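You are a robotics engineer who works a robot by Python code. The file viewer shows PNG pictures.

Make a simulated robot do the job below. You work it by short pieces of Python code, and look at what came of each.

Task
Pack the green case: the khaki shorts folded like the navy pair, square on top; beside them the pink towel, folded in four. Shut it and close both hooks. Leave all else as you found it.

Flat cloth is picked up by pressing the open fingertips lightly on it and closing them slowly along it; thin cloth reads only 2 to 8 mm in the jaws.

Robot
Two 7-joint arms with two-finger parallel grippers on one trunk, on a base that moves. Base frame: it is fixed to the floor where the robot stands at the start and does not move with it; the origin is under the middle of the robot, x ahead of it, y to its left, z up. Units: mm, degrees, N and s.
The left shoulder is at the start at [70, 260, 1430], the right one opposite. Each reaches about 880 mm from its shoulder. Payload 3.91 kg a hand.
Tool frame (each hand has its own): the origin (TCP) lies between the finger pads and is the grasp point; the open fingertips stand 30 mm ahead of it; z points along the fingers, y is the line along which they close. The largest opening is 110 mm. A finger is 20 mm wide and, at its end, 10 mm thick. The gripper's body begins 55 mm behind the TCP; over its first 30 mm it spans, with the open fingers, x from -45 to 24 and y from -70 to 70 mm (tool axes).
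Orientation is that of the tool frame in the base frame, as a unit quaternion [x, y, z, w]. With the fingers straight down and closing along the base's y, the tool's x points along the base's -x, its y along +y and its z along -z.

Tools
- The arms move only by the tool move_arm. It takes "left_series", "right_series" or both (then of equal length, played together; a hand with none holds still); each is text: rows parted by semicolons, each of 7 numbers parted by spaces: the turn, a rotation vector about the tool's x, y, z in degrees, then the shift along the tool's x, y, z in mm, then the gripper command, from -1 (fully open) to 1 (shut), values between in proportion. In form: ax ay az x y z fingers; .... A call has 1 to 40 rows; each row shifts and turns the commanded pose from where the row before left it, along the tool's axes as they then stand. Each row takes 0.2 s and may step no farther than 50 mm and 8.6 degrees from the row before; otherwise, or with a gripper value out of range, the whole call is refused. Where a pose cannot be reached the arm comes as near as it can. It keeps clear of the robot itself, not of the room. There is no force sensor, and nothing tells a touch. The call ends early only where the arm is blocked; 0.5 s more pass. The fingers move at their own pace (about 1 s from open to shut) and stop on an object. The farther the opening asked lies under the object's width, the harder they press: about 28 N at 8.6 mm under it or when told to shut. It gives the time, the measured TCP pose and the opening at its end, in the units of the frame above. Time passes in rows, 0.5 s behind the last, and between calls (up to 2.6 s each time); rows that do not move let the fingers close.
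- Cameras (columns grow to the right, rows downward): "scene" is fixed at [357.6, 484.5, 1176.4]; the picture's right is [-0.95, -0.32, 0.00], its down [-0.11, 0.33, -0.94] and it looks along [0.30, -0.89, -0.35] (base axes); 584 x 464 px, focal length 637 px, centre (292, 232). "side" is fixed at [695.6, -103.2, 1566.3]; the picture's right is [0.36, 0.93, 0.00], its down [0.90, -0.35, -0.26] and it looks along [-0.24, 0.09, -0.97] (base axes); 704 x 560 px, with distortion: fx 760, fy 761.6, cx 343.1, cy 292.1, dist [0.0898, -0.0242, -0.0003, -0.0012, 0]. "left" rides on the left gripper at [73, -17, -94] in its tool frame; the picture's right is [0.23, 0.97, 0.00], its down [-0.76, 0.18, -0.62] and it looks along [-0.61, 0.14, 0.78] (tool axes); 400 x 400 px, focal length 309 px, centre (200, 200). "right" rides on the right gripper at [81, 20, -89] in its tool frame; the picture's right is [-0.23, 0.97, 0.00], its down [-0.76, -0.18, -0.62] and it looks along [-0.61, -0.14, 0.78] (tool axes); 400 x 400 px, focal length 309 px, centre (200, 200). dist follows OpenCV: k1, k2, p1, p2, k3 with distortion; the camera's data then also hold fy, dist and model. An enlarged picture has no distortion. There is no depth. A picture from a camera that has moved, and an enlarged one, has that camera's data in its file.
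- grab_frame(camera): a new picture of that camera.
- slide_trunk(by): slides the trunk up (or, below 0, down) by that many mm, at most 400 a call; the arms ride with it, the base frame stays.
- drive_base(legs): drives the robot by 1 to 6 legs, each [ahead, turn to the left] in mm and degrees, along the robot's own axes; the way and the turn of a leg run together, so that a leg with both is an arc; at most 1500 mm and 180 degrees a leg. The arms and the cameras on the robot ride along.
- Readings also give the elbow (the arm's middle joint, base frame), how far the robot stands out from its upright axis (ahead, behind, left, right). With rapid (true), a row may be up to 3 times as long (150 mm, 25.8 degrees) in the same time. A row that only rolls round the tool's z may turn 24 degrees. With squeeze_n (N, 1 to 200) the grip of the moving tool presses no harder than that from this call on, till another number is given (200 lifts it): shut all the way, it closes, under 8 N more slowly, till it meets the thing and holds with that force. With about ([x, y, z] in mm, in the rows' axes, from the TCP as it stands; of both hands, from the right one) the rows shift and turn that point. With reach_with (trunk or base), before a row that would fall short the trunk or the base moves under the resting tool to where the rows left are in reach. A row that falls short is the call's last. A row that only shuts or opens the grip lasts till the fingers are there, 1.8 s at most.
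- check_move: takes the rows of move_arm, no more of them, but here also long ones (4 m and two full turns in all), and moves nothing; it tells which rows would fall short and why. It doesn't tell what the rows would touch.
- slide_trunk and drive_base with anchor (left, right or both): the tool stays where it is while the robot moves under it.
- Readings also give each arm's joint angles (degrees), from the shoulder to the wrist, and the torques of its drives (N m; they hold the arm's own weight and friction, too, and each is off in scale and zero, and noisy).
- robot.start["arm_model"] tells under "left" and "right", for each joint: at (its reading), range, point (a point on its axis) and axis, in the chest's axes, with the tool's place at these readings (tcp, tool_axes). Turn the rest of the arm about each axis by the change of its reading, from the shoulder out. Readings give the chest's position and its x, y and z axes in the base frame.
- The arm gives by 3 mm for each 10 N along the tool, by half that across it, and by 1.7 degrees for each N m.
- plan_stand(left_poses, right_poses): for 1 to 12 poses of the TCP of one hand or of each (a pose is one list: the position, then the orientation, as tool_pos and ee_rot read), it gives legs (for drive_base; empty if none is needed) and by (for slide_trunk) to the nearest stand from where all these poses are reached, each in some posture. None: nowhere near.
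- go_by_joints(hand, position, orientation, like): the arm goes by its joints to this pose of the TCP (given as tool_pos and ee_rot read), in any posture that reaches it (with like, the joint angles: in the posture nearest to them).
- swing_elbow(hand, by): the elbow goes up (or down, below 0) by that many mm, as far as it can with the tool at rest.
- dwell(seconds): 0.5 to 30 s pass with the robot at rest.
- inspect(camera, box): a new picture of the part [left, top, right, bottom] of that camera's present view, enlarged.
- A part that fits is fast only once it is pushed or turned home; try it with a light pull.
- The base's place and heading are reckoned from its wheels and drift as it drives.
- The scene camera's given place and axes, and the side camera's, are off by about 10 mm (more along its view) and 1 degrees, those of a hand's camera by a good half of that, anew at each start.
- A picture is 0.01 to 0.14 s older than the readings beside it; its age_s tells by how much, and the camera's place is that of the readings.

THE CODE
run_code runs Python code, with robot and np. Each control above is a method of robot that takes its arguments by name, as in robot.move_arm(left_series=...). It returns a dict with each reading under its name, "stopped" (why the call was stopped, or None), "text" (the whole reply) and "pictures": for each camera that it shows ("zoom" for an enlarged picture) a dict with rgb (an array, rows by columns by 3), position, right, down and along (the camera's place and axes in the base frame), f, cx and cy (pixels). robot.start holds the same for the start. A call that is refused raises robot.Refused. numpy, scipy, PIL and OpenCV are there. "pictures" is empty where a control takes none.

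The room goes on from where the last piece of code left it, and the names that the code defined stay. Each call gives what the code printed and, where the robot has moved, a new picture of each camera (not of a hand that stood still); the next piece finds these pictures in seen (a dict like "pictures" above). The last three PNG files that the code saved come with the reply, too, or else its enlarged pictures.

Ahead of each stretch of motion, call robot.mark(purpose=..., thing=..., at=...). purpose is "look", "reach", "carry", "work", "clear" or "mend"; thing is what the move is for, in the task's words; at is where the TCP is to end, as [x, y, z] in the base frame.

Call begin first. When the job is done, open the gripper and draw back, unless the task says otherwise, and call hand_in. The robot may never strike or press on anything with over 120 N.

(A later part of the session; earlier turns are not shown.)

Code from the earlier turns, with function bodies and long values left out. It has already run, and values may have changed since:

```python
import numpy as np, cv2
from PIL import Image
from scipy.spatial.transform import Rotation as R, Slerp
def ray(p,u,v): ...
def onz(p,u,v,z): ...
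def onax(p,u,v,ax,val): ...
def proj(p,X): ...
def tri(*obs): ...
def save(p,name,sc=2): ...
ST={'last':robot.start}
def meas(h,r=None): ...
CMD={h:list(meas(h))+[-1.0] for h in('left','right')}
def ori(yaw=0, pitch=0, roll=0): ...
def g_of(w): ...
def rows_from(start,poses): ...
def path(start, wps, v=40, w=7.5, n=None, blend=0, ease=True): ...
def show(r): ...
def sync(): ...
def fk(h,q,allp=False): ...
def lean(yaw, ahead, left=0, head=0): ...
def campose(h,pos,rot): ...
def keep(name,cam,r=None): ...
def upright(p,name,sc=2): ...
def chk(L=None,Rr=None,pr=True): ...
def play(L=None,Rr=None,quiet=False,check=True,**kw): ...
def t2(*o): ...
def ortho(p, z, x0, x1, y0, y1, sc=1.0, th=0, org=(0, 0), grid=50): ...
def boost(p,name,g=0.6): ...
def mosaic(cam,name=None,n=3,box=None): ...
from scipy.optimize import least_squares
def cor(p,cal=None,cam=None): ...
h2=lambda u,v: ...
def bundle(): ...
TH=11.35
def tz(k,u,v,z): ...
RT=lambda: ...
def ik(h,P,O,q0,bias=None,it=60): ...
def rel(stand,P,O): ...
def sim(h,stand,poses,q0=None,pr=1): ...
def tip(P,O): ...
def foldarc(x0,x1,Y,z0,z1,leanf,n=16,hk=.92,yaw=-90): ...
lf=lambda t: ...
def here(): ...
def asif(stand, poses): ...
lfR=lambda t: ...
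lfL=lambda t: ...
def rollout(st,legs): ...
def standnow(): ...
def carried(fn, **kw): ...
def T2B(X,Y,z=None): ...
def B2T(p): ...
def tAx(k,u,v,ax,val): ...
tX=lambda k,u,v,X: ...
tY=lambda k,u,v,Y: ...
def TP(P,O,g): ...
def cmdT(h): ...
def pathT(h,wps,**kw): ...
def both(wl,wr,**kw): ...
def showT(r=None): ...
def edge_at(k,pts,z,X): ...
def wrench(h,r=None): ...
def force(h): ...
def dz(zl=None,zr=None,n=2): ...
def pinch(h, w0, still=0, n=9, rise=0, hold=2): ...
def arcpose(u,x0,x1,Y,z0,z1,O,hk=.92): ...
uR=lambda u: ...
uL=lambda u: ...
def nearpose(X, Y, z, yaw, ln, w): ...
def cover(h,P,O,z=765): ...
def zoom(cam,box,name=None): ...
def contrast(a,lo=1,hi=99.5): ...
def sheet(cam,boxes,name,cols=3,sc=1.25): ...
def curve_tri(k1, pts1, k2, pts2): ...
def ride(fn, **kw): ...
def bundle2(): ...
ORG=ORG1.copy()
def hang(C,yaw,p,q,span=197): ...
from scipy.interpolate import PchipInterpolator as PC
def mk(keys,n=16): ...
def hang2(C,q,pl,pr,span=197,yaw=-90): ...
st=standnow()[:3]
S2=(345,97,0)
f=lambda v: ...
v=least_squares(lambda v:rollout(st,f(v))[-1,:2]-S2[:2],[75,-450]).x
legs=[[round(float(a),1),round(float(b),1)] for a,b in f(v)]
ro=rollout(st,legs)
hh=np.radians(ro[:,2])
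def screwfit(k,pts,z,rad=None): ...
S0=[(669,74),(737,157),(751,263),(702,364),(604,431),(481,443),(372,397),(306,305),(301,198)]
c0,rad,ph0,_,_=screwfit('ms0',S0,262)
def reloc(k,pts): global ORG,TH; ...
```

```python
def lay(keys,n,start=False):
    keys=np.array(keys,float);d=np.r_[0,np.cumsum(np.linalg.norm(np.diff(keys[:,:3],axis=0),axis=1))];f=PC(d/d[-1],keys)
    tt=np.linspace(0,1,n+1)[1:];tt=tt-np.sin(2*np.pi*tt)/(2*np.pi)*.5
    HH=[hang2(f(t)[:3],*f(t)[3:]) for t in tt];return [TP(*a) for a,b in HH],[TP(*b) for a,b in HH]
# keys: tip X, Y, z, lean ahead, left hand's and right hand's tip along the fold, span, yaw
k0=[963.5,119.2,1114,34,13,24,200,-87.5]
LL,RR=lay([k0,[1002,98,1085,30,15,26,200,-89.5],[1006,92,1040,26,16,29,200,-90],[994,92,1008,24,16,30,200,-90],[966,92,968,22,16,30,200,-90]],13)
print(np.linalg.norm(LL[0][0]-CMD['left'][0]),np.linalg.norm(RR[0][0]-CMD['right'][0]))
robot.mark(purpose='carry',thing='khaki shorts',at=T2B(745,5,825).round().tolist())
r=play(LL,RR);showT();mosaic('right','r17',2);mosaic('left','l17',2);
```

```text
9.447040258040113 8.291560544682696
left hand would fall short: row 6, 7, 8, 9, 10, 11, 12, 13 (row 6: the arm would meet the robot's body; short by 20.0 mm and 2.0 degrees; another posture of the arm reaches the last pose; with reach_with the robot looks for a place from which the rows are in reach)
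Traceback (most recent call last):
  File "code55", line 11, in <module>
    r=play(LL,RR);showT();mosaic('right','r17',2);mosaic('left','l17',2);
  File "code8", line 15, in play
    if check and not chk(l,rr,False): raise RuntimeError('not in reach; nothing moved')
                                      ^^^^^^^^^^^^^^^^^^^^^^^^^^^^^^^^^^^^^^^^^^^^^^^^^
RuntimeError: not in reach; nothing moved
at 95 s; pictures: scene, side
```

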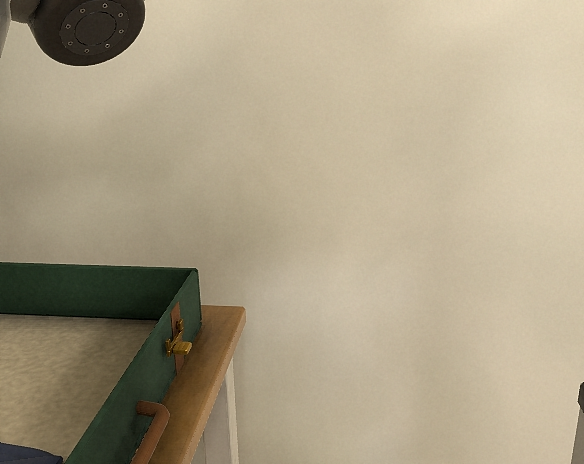

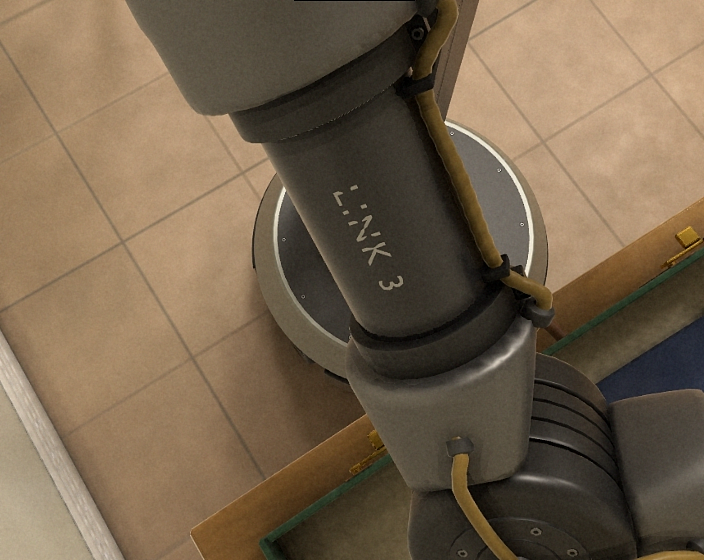

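```python
for pl,pr in[(19,29),(18,27),(16,25),(14,24)]:
    LL,RR=lay([k0,[1002,98,1085,30,(13+pl)/2,(24+pr)/2,200,-89.5],[1006,92,1040,26,pl,pr,200,-90],[994,92,1008,24,pl,pr,200,-90],[966,92,968,22,pl,pr,200,-90]],13)
    if chk(LL,RR): break
print(pl,pr)
r=play(LL,RR);showT();mosaic('right','r17',2);mosaic('left','l17',2);
```

```text
left hand would fall short: row 5, 6, 7, 8, 9, 10, 11, 12, 13 (row 5: the arm would meet the robot's body; short by 7.0 mm and 1.0 degrees; another posture of the arm reaches the last pose; with reach_with the robot looks for a place from which the rows are in reach)
left hand would fall short: row 5, 6, 7, 8, 9, 10, 11, 12, 13 (row 5: the arm would meet the robot's body; short by 6.0 mm and 1.0 degrees; another posture of the arm reaches the last pose; with reach_with the robot looks for a place from which the rows are in reach)
left hand would fall short: row 5, 6, 7, 8, 9, 10, 11, 12, 13 (row 5: the arm would meet the robot's body; short by 6.0 mm and 1.0 degrees; another posture of the arm reaches the last pose; with reach_with the robot looks for a place from which the rows are in reach)
every row is in reach
14 24
t 97.7 stopped None
  left [891.9 388.1 996.2] err [-1.7 -0.7  1.2] 0.4deg w 7.5 j [24.4, -10.9, -2.2, 81.9, -21.7, -83.3, -61.6]
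  right [928.2 197.1 992.8] err [-2.   0.2 -0.6] 0.4deg w 9.4 j [39.8, 2.5, -54.7, 71.7, 5.6, -97.8, 127.4]
  left tip [964.2 191.7 969.2] err [-1.8 -0.4  1.2] w 7.5 tq [23.76, -7.0, -0.15, 9.05, -0.07, 0.41, 0.06]
  right tip [963.9  -7.5 967.4] err [-1.9  0.6 -0.6] w 9.4 tq [24.34, -4.54, 3.17, 5.91, 0.65, -0.06, -0.03]
at 99 s; pictures: scene, right, left, side, r17.png, l17.png
```

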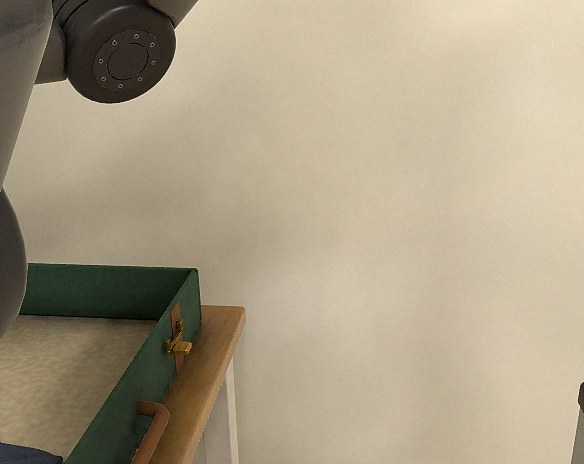

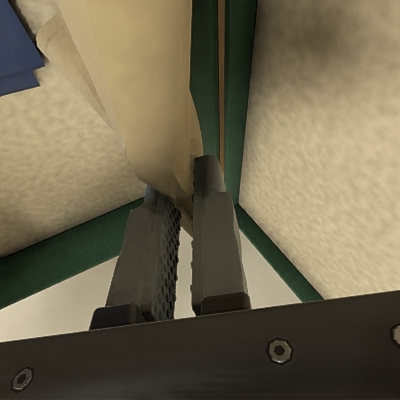

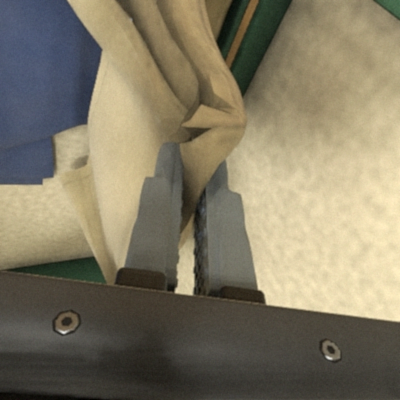

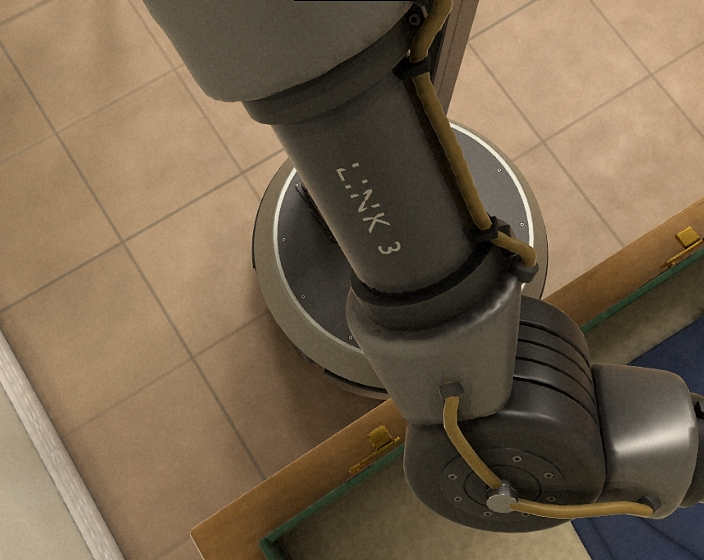

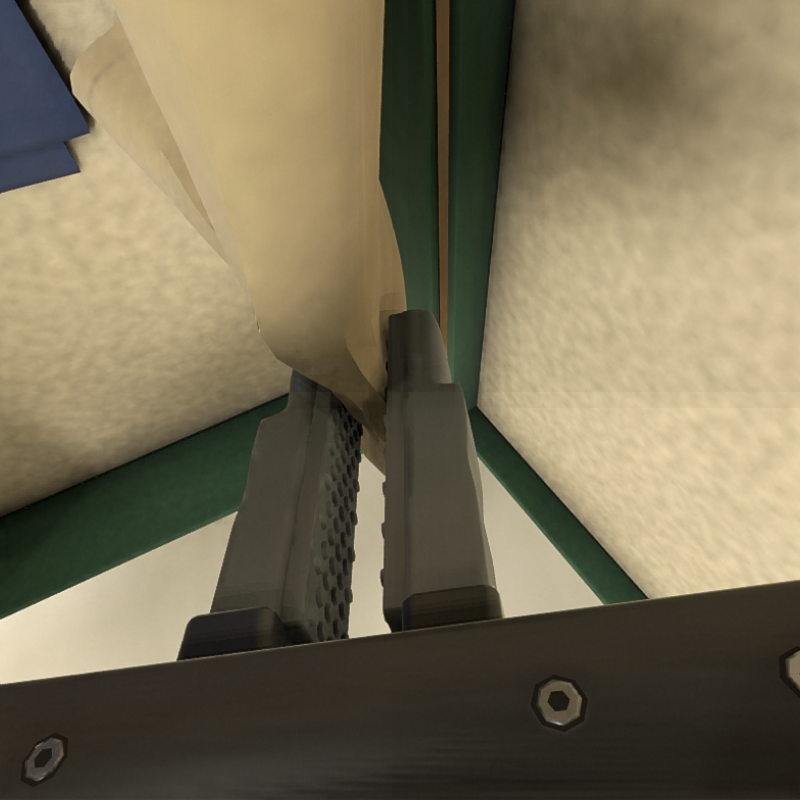

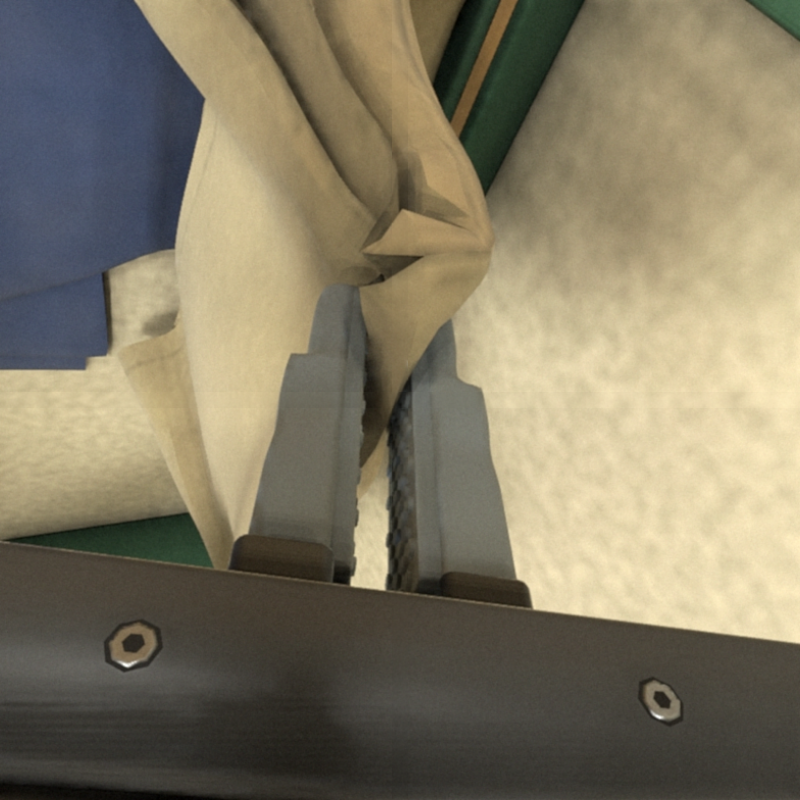

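```python
def T3(*o):
    X,e=tri(*[(cor(k),u,v) for k,u,v in o]);return B2T(X),e
print('khaki corner',T3(('l17',118,350),('r17',72,85)),'bend',T3(('l17',178,325),('r17',116,22)))
print('navy',tz('l17',108,355,775),tz('l17',85,370,772),tz('r17',89,132,775),tz('r17',79,171,772))
print('back wall',tz('r17',437,0,840),tz('r17',441,300,840),'floor corner',tz('r17',288,393,769))
```

```text
khaki corner (array([916.5, -21.6, 797.5]), [0.0, 0.0]) bend (array([945.2,  -5.7, 794.6]), [5.1, 5.1])
navy [911.3 -53.4 775. ] [897.  -71.9 772. ] [910.6 -54.4 775. ] [897.7 -71.9 772. ]
back wall [1045.2   -8.7  840. ] [1046.6 -177.8  840. ] floor corner [ 943.3 -316.8  769. ]
at 99 s; pictures: none, as the robot has not moved
```

```python
WALLS=[((656,-328,760),(665,268,842)),((656,259,760),(1047,268,842)),((656,-328,760),(1047,-318,842)),((1034,-328,760),(1047,268,842))]
def handpts(h,w=110):
    g=lambda *a:np.stack(np.meshgrid(*[np.linspace(l,u,max(2,int((u-l)/6)+1)) for l,u in a]),-1).reshape(-1,3)
    c=(73,-17,-94) if h=='left' else (81,20,-89)
    return np.vstack([g((-45,24),(-70,70),(-85,-55)),g((c[0]-20,c[0]+25),(c[1]-25,c[1]+25),(c[2]-30,c[2]+15)),g((-10,10),(w/2,w/2+14),(-55,30)),g((-10,10),(-w/2-14,-w/2),(-55,30))])
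def clear(h,poses,walls=None):
    m=1e9
    for P,O,g in poses:
        Q=(RT().inv()*O).apply(handpts(h,(1-g)*55))+B2T(P)
        for lo,hi in walls or WALLS: m=min(m,np.linalg.norm(np.maximum(0,np.maximum(lo-Q,Q-hi)),axis=1).min())
    return round(m,1)
LL,RR=lay([[966,92,968,22,14,24,200,-90],[957,68,955,22,14,24,200,-90],[940,66,936,21,14,24,200,-90],[882,88,912,20,14,22,200,-90],[815,96,858,19,14,20,200,-90],[755,96,803,18,14,18,200,-90]],15)
print(clear('left',LL),clear('right',RR))
r=play(LL,RR);showT();mosaic('right','r18',2);mosaic('left','l18',2);
```

```text
12.6 9.9
t 102.3 stopped None
  left [685.6 352.3 833.2] err [-1.9 -1.5  2.5] 0.5deg w 7.5 j [-4.2, 2.8, -19.0, 93.1, -19.7, -65.0, -49.8]
  right [723.1 159.3 830.8] err [-1.5  0.1  0.7] 0.2deg w 9.6 j [20.3, 11.3, -74.0, 83.6, 16.6, -90.2, 142.8]
  left tip [753.1 194.9 805.6] err [-2.1 -1.1  2.5] w 7.5 tq [7.97, -1.71, 0.9, 7.87, -0.07, 0.07, 0.13]
  right tip [753.6  -3.6 803.7] err [-1.4  0.4  0.7] w 9.6 tq [11.53, -3.6, 3.28, 5.62, 0.37, -0.25, -0.1]
at 103 s; pictures: scene, right, left, side, r18.png, l18.png
```

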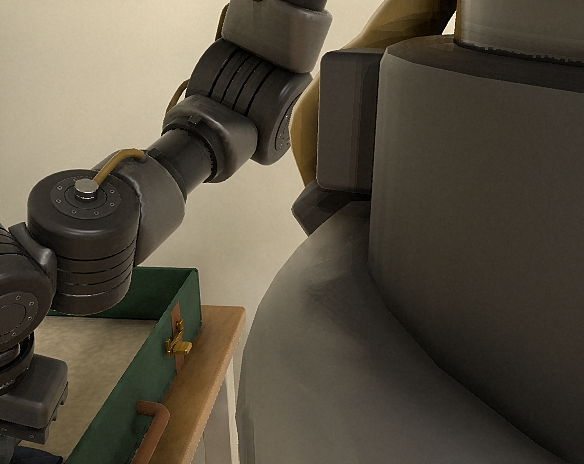

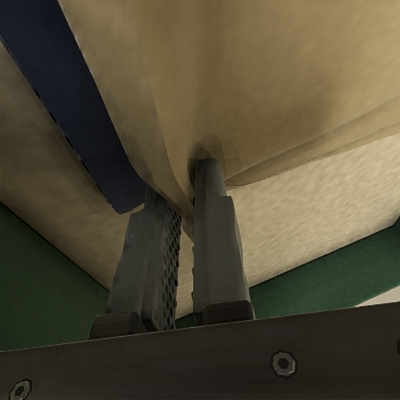

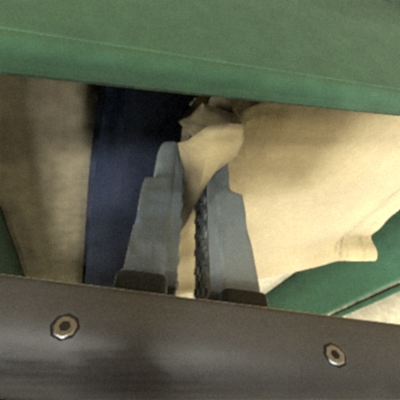

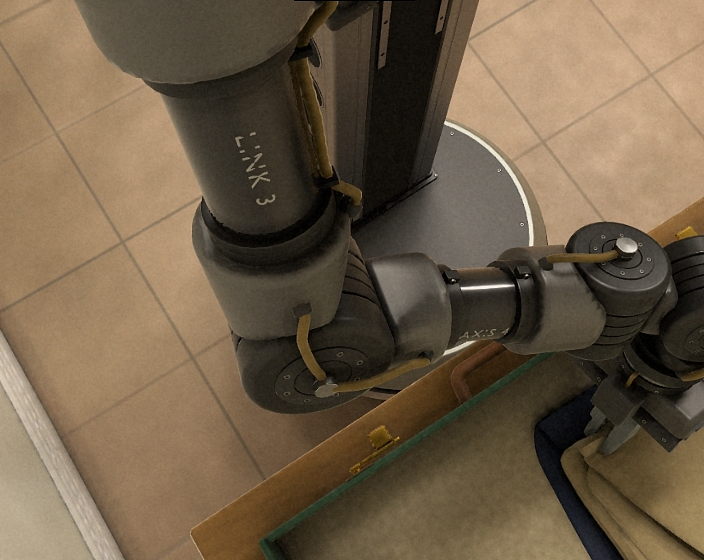

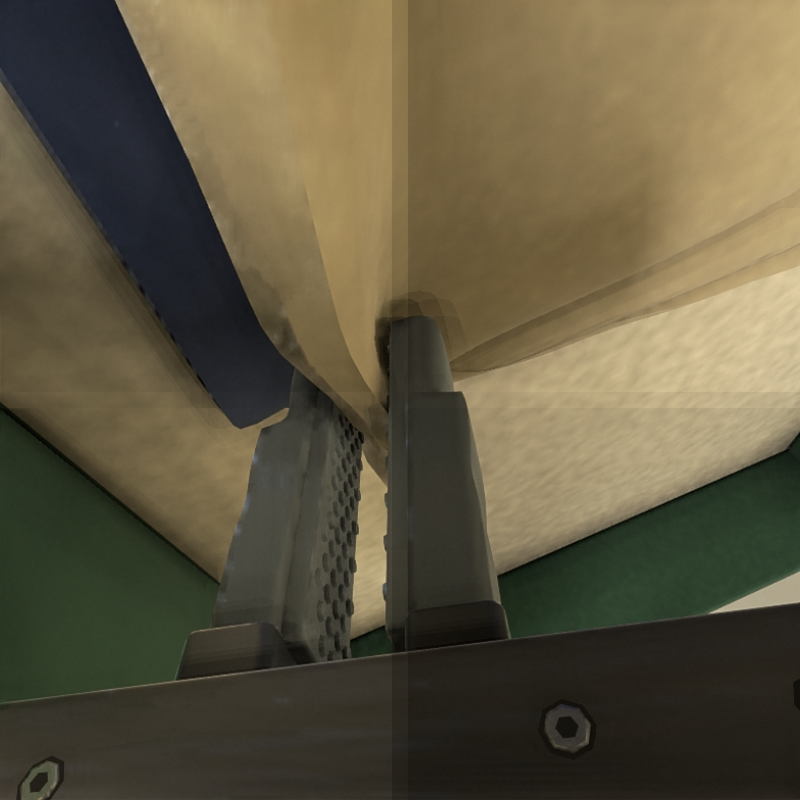

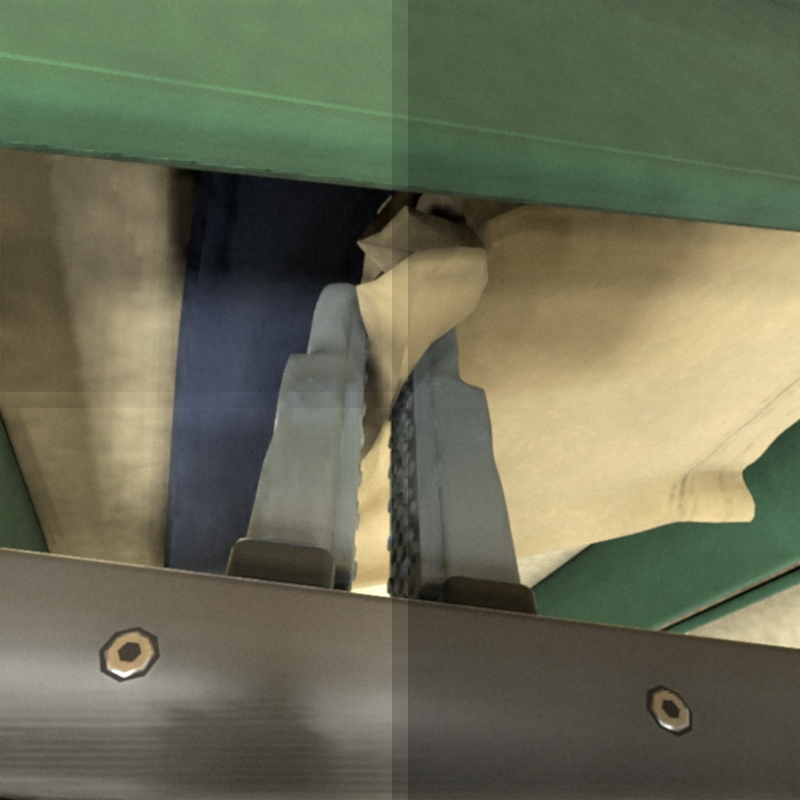

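```python
def sT(k,u,v,z): return R.from_euler('z',-11.35,degrees=True).apply(onz(cor(k),u,v,z))
zz=zoom('side',[520,380,704,560],'s18');boost(zz,'s18.png',.65)
print('waist corner',tz('l18',754,520,800),tz('l18',742,470,790),'waist edge',tz('l18',799,418,790),'navy front',tz('l18',197,175,782),tz('l18',166,565,782),tz('r18',238,428,780))
print('khaki right edge',tz('r18',455,372,790),tz('r18',600,330,785),tz('r18',799,262,780),'ridge front',tz('r18',115,0,825),tz('r18',260,330,825))
Image.fromarray(ortho(cor('s18'),790,680,900,-120,150,3.5,11.35,grid=20)).save('o1.png')
```

```text
waist corner [1089.5   -3.5  800. ] [1021.1   59.5  790. ] waist edge [1004.5  115.   790. ] navy front [714.9 213.4 782. ] [711.3   3.2 782. ] [712.7 -37.9 780. ]
khaki right edge [777.2 -37.5 790. ] [830.3 -52.6 785. ] [917.1 -66.8 780. ] ridge front [735.4  85.9 825. ] [734.4  41.3 825. ]
at 103 s; pictures: s18.png, o1.png
```

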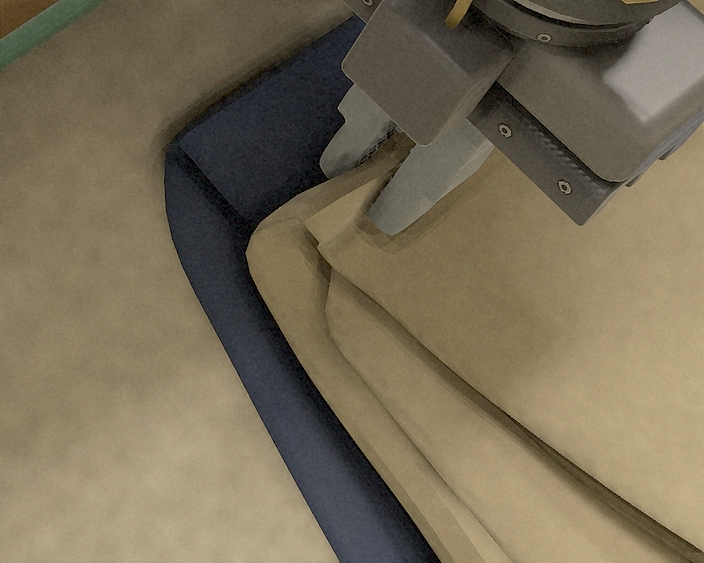

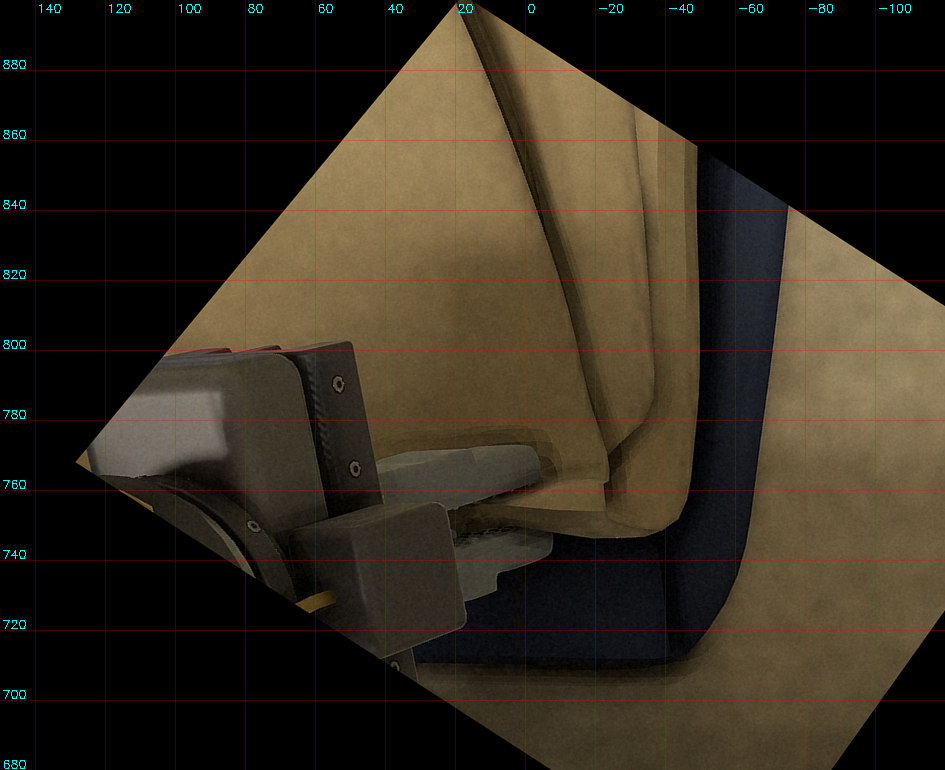

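```python
def rel_pose(X,Y,z,q,pl,pr,w,span=200):
    # far finger's inner tip edge at X,z
    f=np.array([np.cos(np.radians(q)),0,np.sin(np.radians(q))]);a,b=hang2(np.array([X,Y,z])-f*w/2,q,pl,pr,span)
    return TP(a[0],a[1],g_of(w)),TP(b[0],b[1],g_of(w))
HH=[tuple(TP(*x) for x in hang2([750,94,803],18,14,17,200)),tuple(TP(*x) for x in hang2([746,93,803],17,13,16,200))]
HH+=[rel_pose(*a) for a in[(750,93,807,16,12,14,20),(749,93,813,14,11,12,36),(743,93,819,13,10,10,44),(733,93,827,13,9,8,48),(724,93,840,13,8,6,50),(722,93,865,14,8,4,56),(730,93,895,16,8,2,66),(745,93,920,18,8,0,80),(752,93,930,18,8,0,90)]]
LL=[a for a,b in HH];RR=[b for a,b in HH];print([clear('left',[p]) for p in LL],[clear('right',[p]) for p in RR]);chk(LL,RR)
```

```text
[np.float64(12.6), np.float64(15.0), np.float64(19.4), np.float64(24.0), np.float64(12.3), np.float64(0.8), np.float64(0.0), np.float64(5.1), np.float64(29.8), np.float64(47.7), np.float64(54.7)] [np.float64(10.6), np.float64(13.0), np.float64(18.1), np.float64(23.9), np.float64(12.3), np.float64(0.8), np.float64(0.0), np.float64(5.7), np.float64(30.7), np.float64(49.0), np.float64(55.9)]
every row is in reach
at 103 s; pictures: scene, side
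```

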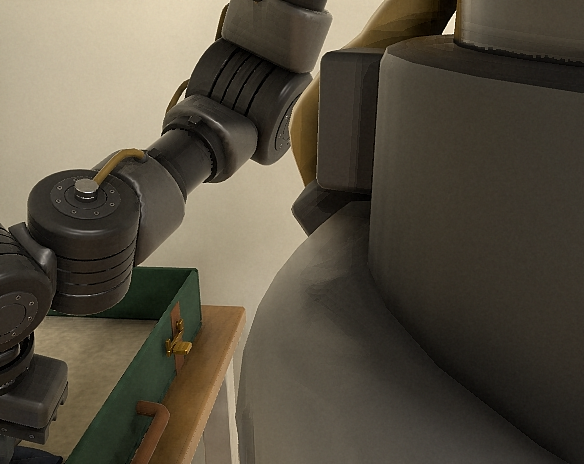

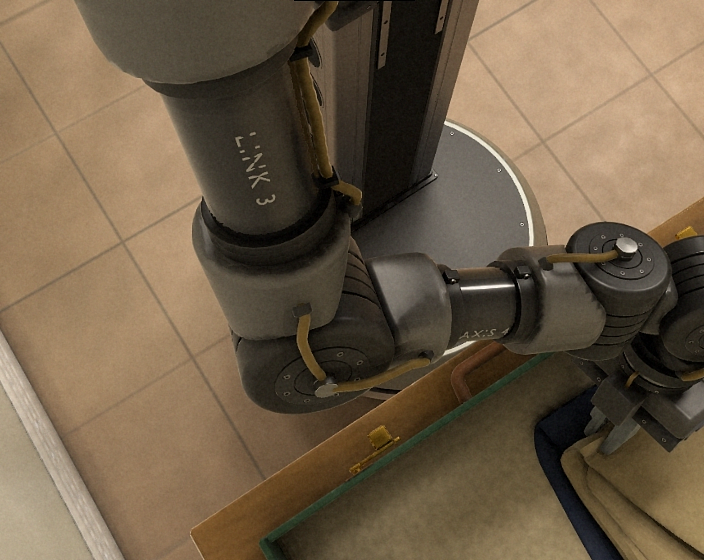

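```python
HH=HH[:2]+[rel_pose(*a) for a in[(750,93,807,16,12,14,20),(749,93,813,13,11,12,32),(744,93,819,11,10,10,38),(737,93,828,10,9,8,38),(730,93,842,10,8,6,38),(729,93,868,12,8,4,46),(745,93,897,15,8,2,66),(775,93,922,18,8,0,90),(790,93,932,19,8,0,110)]]
LL=[a for a,b in HH];RR=[b for a,b in HH];print([float(clear('left',[p])) for p in LL],[float(clear('right',[p])) for p in RR])
robot.mark(purpose='clear',thing='khaki shorts',at=RR[-1][0].round().tolist())
if min(clear('left',LL),clear('right',RR))>8:
    r=play(LL,RR);showT();mosaic('right','r19',2);mosaic('left','l19',2);zz=zoom('side',[520,300,704,560],'s19');boost(zz,'s19.png',.65)
```

```text
[12.6, 15.0, 19.4, 28.8, 20.9, 16.3, 11.8, 13.3, 33.1, 47.9, 49.1] [10.6, 13.0, 18.1, 28.7, 20.9, 16.4, 11.8, 13.9, 34.1, 49.1, 50.2]
t 106.0 stopped None
  left [670.  342.5 943.2] err [-1.4 -2.2  1. ] 0.3deg w 110.0 j [-4.4, 2.3, -22.9, 114.5, -22.9, -89.1, -43.8]
  right [707.7 143.7 942.6] err [-1.9 -0.6  0.1] 0.2deg w 110.0 j [6.8, 16.6, -50.3, 114.9, 9.1, -94.7, 134.8]
  left tip [736.2 191.2 915.1] err [-1.8 -1.9  1. ] w 110.0 tq [8.43, -3.4, 0.6, 8.17, 0.19, 0.36, 0.15]
  right tip [736.   -7.2 914.2] err [-2.  -0.3  0.1] w 110.0 tq [9.8, -1.79, 2.28, 6.49, 0.19, 0.31, -0.05]
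at 106 s; pictures: scene, right, left, side, r19.png, l19.png, s19.png
```

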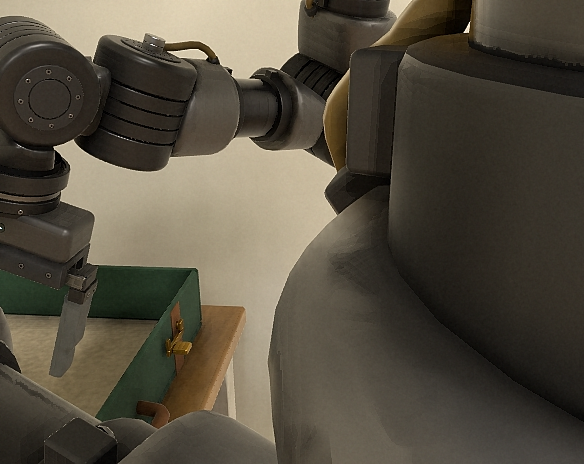

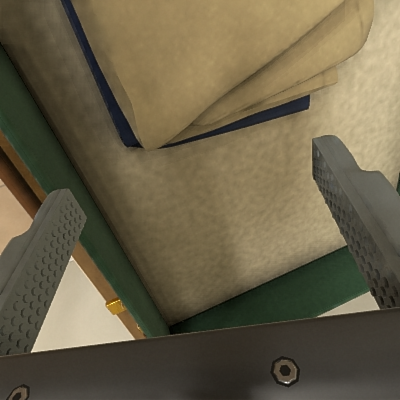

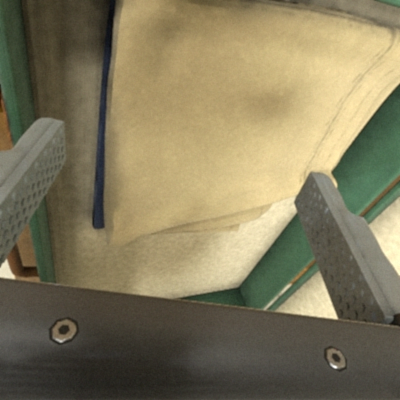

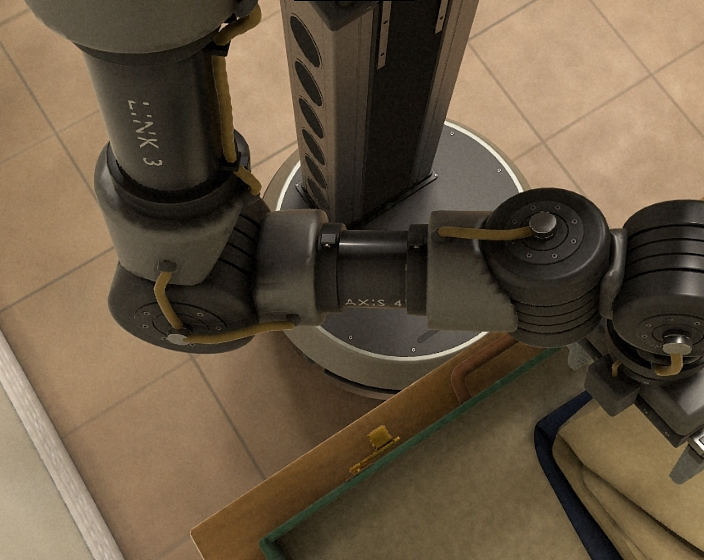

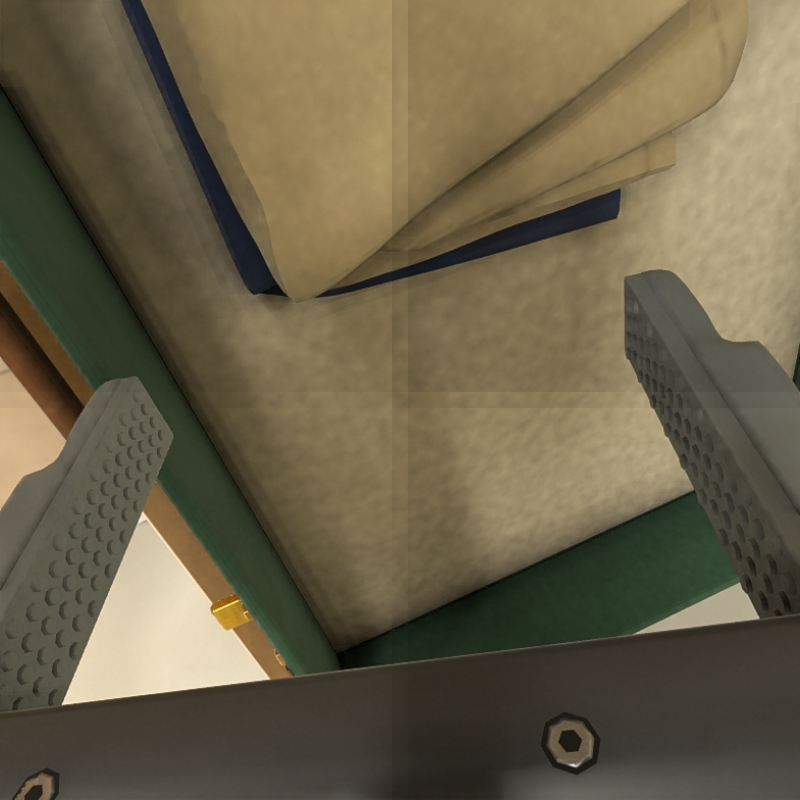

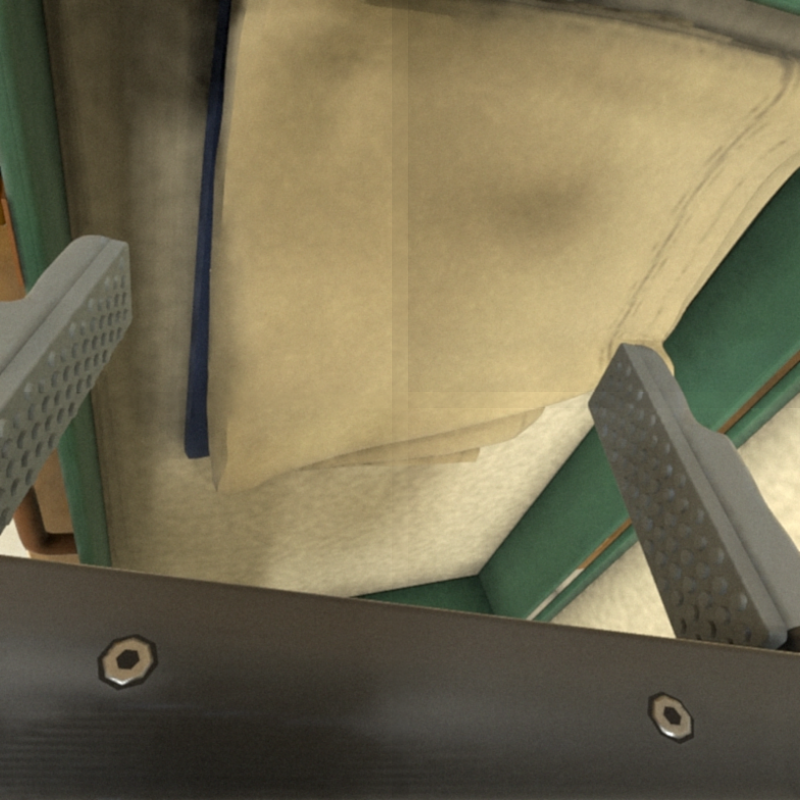

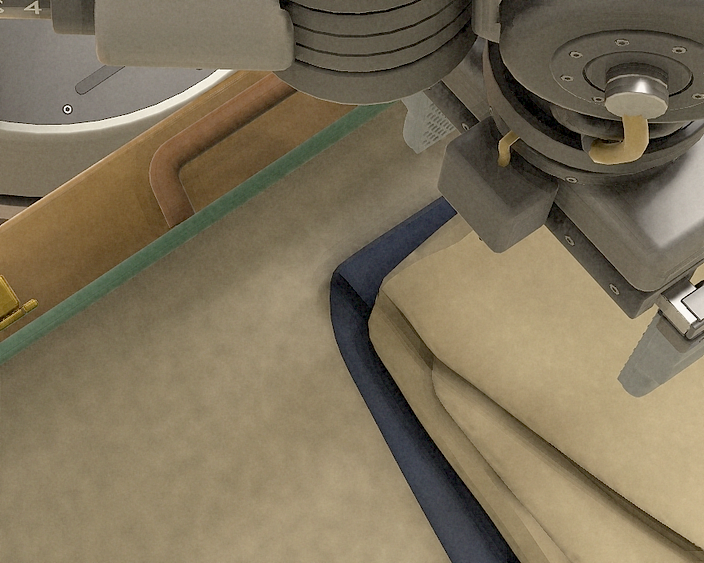

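```python
print('fold right corner',T3(('l19',220,491),('r19',298,301)),'hem lower',T3(('l19',478,461),('r19',675,165)),'hem upper',T3(('l19',522,433),('r19',722,95)),'navy corner',T3(('l19',187,457),('r19',250,293)))
print('left edge',[tz('l19',u,v,795) for u,v in[(400,0),(600,15),(790,60)]],'waist',[tz('l19',u,v,790) for u,v in[(799,170),(664,342)]],'fold',[tz('l19',u,v,800) for u,v in[(232,0),(210,300)]],'navy',tz('l19',218,0,782))
Image.fromarray(np.hstack([ortho(cor(k),790,640,1060,-150,280,1.7,TH,ORG) for k in('l19','r19')])).save('o1.png')
```

```text
fold right corner (array([728.5, -37.1, 806.1]), [0.1, 0.1]) hem lower (array([910.2, -45.5, 795.5]), [0.3, 0.3]) hem upper (array([941.1, -25.5, 787.6]), [1.2, 1.2]) navy corner (array([711.9, -38.9, 778.6]), [0.2, 0.2])
left edge [array([769. , 225.8, 795. ]), array([845.1, 235.7, 795. ]), array([946.2, 237.3, 795. ])] waist [array([1007.6,  190.9,  790. ]), array([1007.8,   67.3,  790. ])] fold [array([715.8, 217.1, 800. ]), array([715.8, 102.1, 800. ])] navy [714.1 210.9 782. ]
at 106 s; pictures: o1.png
```

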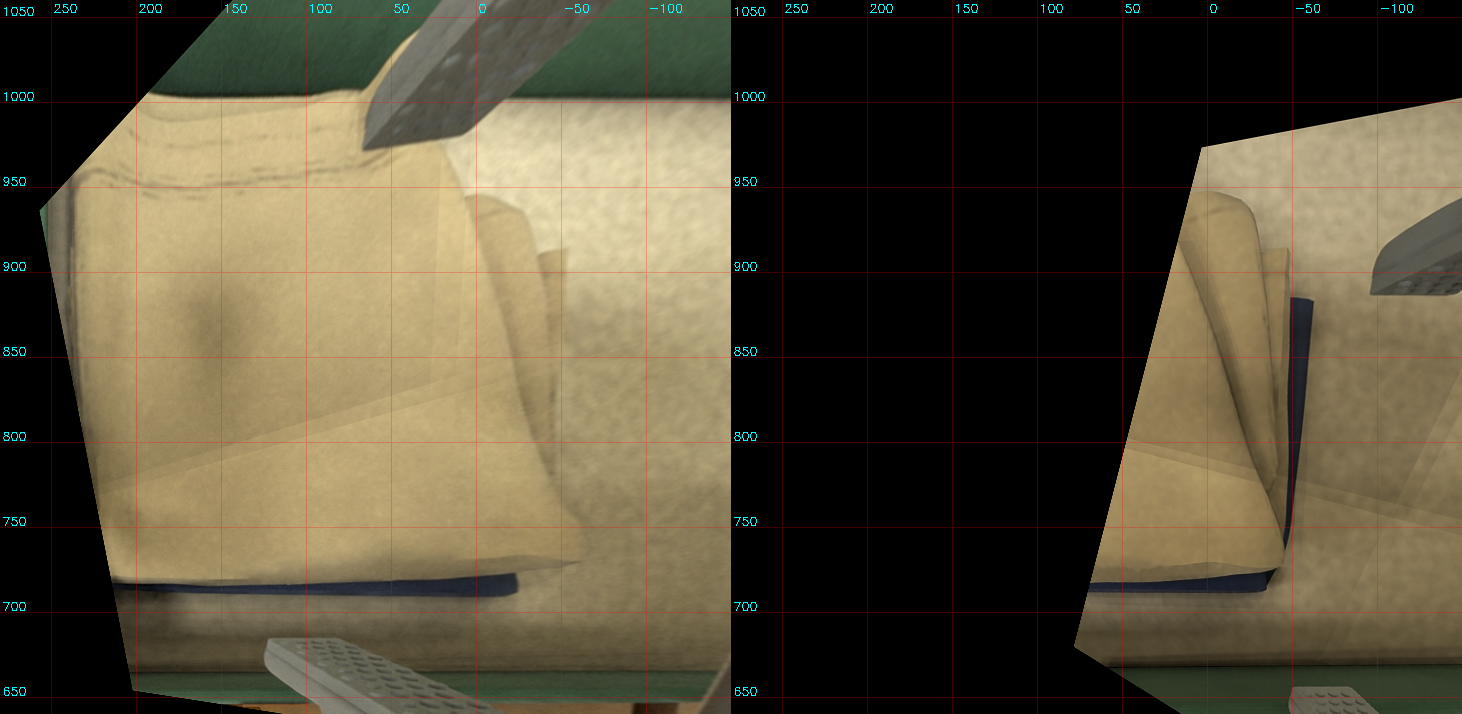

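```python
print('right leg foot',sT('mr0',680,140,0),sT('mr0',718,123,0),'table left end',sT('m3',387,574,760),sT('m3',870,695,760))
print('towel',[sT('m3',u,v,763) for u,v in[(413,424),(897,515),(877,667),(493,576)]])
st=standnow()[:3];S3=(370,1130,0)
f=lambda v:[[40,v[0]],[v[1],0],[40,S3[2]-st[2]-v[0]]]
v=least_squares(lambda v:rollout(st,f(v))[-1,:2]-S3[:2],[85,950]).x;legs=[[round(float(a),1),round(float(b),1)] for a,b in f(v)];print(legs,ST['last']['stands out'])
robot.mark(purpose='reach',thing='pink towel',at=T2B(908,1060,795).round().tolist())
r=ride(robot.drive_base,legs=legs);showT();mosaic('right','r20',2);mosaic('left','l20',2);
Image.fromarray(np.hstack([ortho(cor(k),763,550,1250,900,1450,1.2,TH,ORG) for k in('l20','r20')])).save('o1.png')
```

```text
right leg foot [ 625.3 -366.7    0. ] [ 626.7 -327.1    0. ] table left end [1359.6 1395.7  760. ] [ 657.9 1391.3  760. ]
towel [array([1152.4, 1020.4,  763. ]), array([ 652.8, 1023.2,  763. ]), array([ 653.5, 1310.4,  763. ]), array([1152.8, 1316. ,  763. ])]
[[40.0, 89.6], [986.1, 0.0], [40.0, -91.0]] [460.0, 280.0, 330.0, 420.0]
 stand [ 298.6 1116.8    3.9 1428.4]
t 118.9 stopped None
  left [ 432.  1357.7  943.3] err [-1.3 -2.1  1.1] 0.2deg w 110.0 j [-4.4, 2.3, -22.8, 114.6, -22.9, -89.1, -43.9]
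  right [ 478.3 1160.7  942.6] err [-2.1 -0.6  0.1] 0.3deg w 110.0 j [6.9, 16.7, -50.5, 114.9, 9.1, -94.7, 134.9]
  left tip [ 692.7 1233.5  915.2] err [-1.7 -1.8  1.1] w 110.0 tq [7.51, -4.47, 0.44, 8.75, 0.13, 0.39, 0.21]
  right tip [ 701.2 1035.2  914.3] err [-2.2 -0.2  0.1] w 110.0 tq [9.23, -2.1, 2.21, 6.17, 0.24, 0.42, -0.1]
at 119 s; pictures: scene, right, left, side, r20.png, l20.png, o1.png
```

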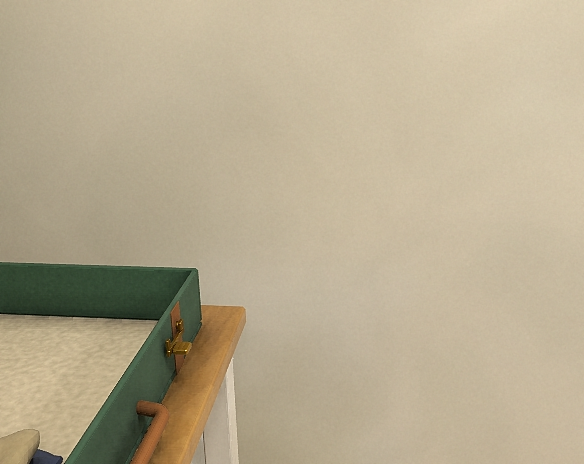

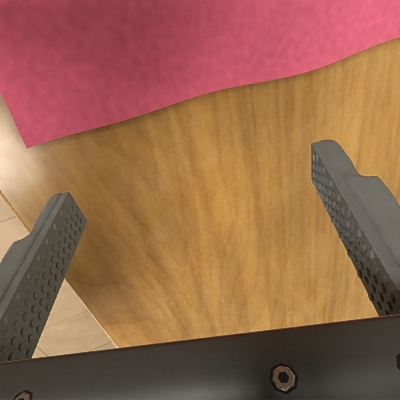

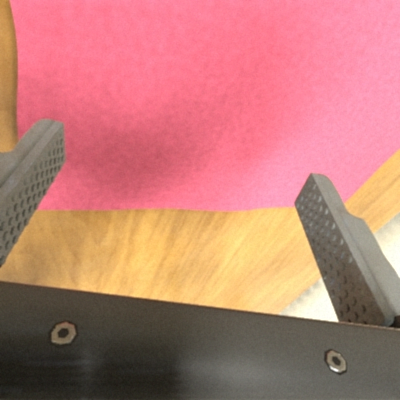

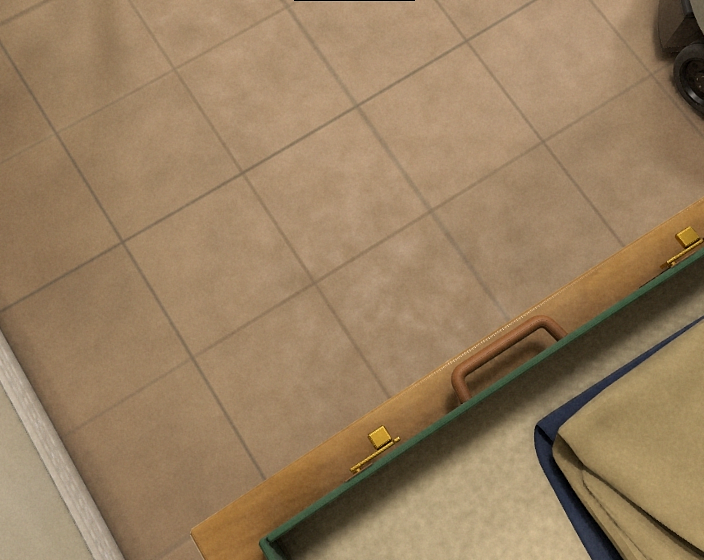

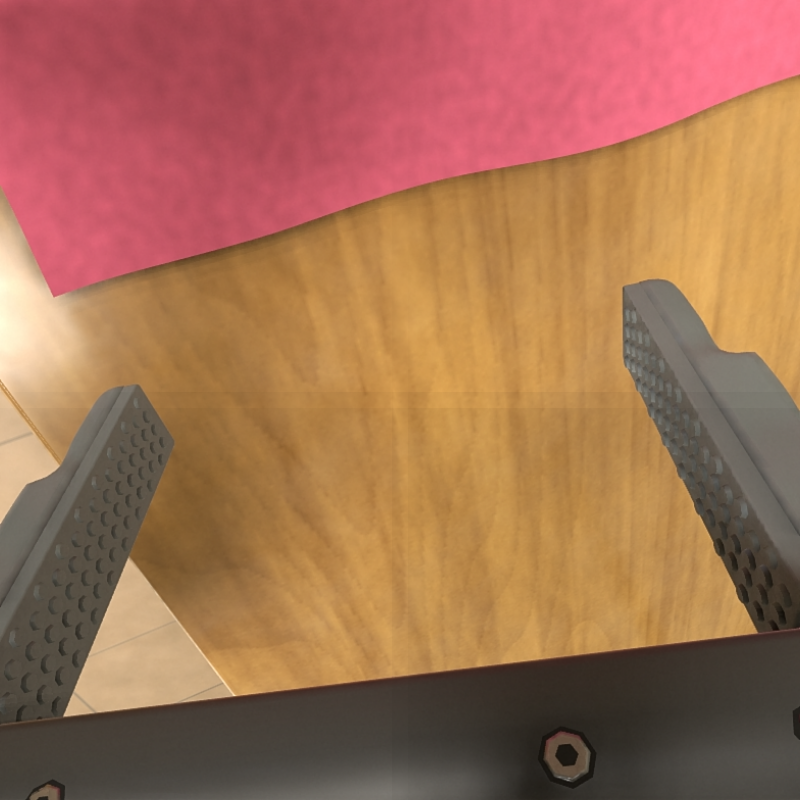

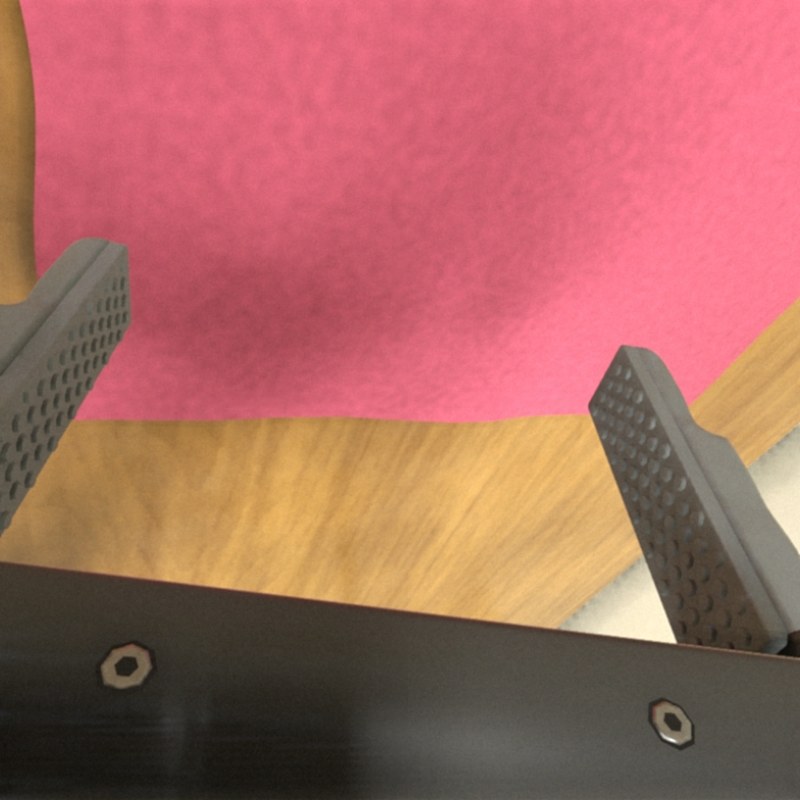

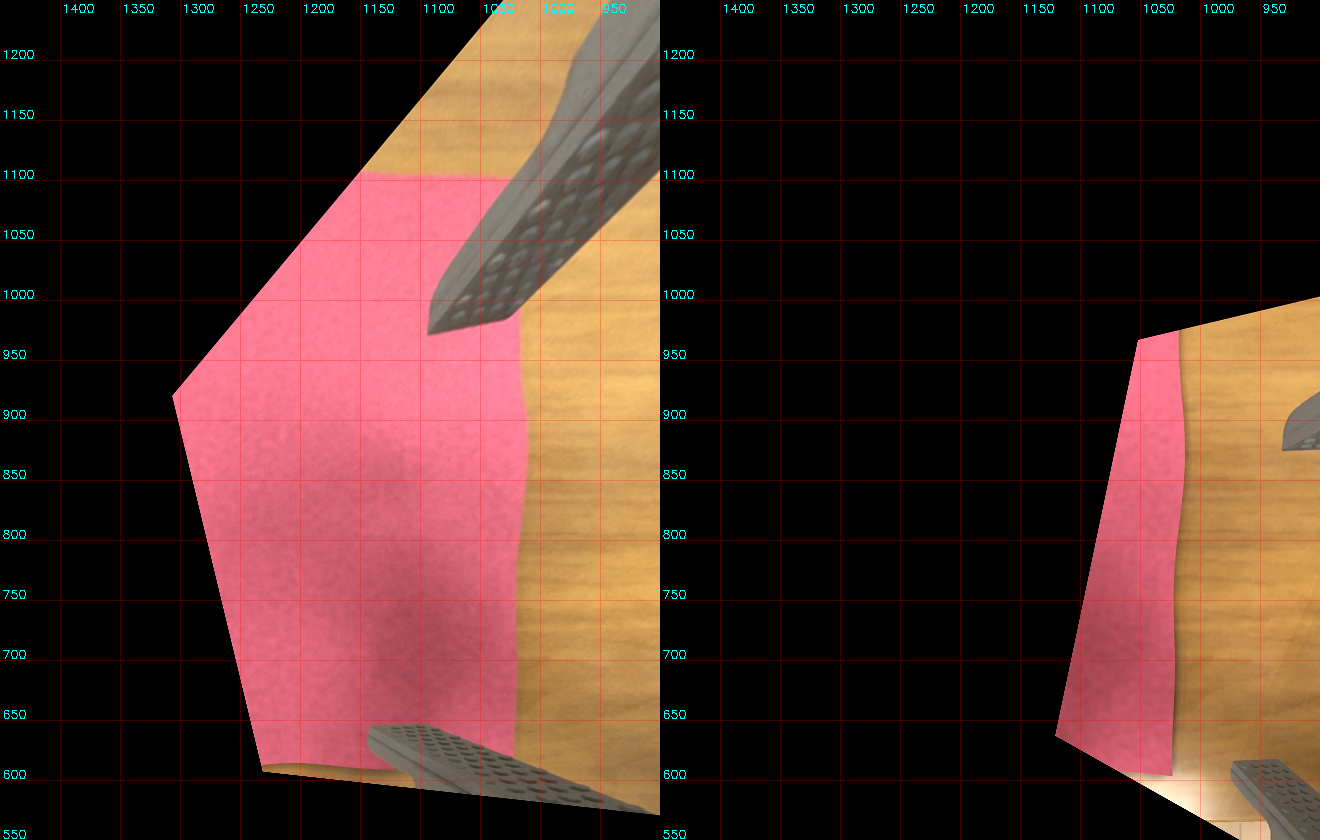

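```python
def refit(a,b,pt,pt_true,Xedge=609.5):
    # a,b: two points of the table's front edge; pt: a known point, all as measured in the present table frame
    global TH,ORG
    A,Pb=T2B(*a[:2]),T2B(*pt[:2]);d=np.degrees(np.arctan2(-(a[0]-b[0]),a[1]-b[1]));TH+=d
    ORG=ORG+T2B(B2T(A)[0]-Xedge,B2T(Pb)[1]-pt_true[1])-T2B(0,0);print('turned',d,'stand',np.array(standnow()))
a,b=tz('r20',0,381,759),tz('r20',235,695,759);print(a,b,'back',tz('l20',799,428,760),tz('l20',560,628,760))
refit(a,b,tz('r20',54,296,763),[653,1023])
print('towel near corner',tz('r20',54,296,763),'near edge',[tz('l20',u,v,763) for u,v in[(20,0),(35,110),(35,270)]],'far edge',[tz('l20',u,v,763) for u,v in[(799,297),(692,403)]],'right edge',[tz('r20',u,v,763) for u,v in[(430,183),(600,147),(799,75)]]);showT()
```

```text
[564.4 993.2 759. ] [568.5 711.6 759. ] back [1313.8  979.1  760. ] [1313.7  449.3  760. ]
turned 0.8321905934618561 stand [ 345.5 1121.2    3.1 1428.4]
towel near corner [ 649.2 1023.   763. ] near edge [array([ 661.2, 1232.1,  763. ]), array([ 662.1, 1196.4,  763. ]), array([ 655.3, 1124.2,  763. ])] far edge [array([1155.4, 1141.3,  763. ]), array([1148.5, 1020.1,  763. ])] right edge [array([ 817. , 1018.5,  763. ]), array([ 904.9, 1009.1,  763. ]), array([1020.1, 1011.7,  763. ])]
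  left tip [ 741.2 1232.1  915.2] err [-1.7 -1.8  1.1] w 110.0 tq [7.51, -4.47, 0.44, 8.75, 0.13, 0.39, 0.21]
  right tip [ 746.8 1033.7  914.3] err [-2.2 -0.2  0.1] w 110.0 tq [9.23, -2.1, 2.21, 6.17, 0.24, 0.42, -0.1]
at 119 s; pictures: none, as the robot has not moved
```

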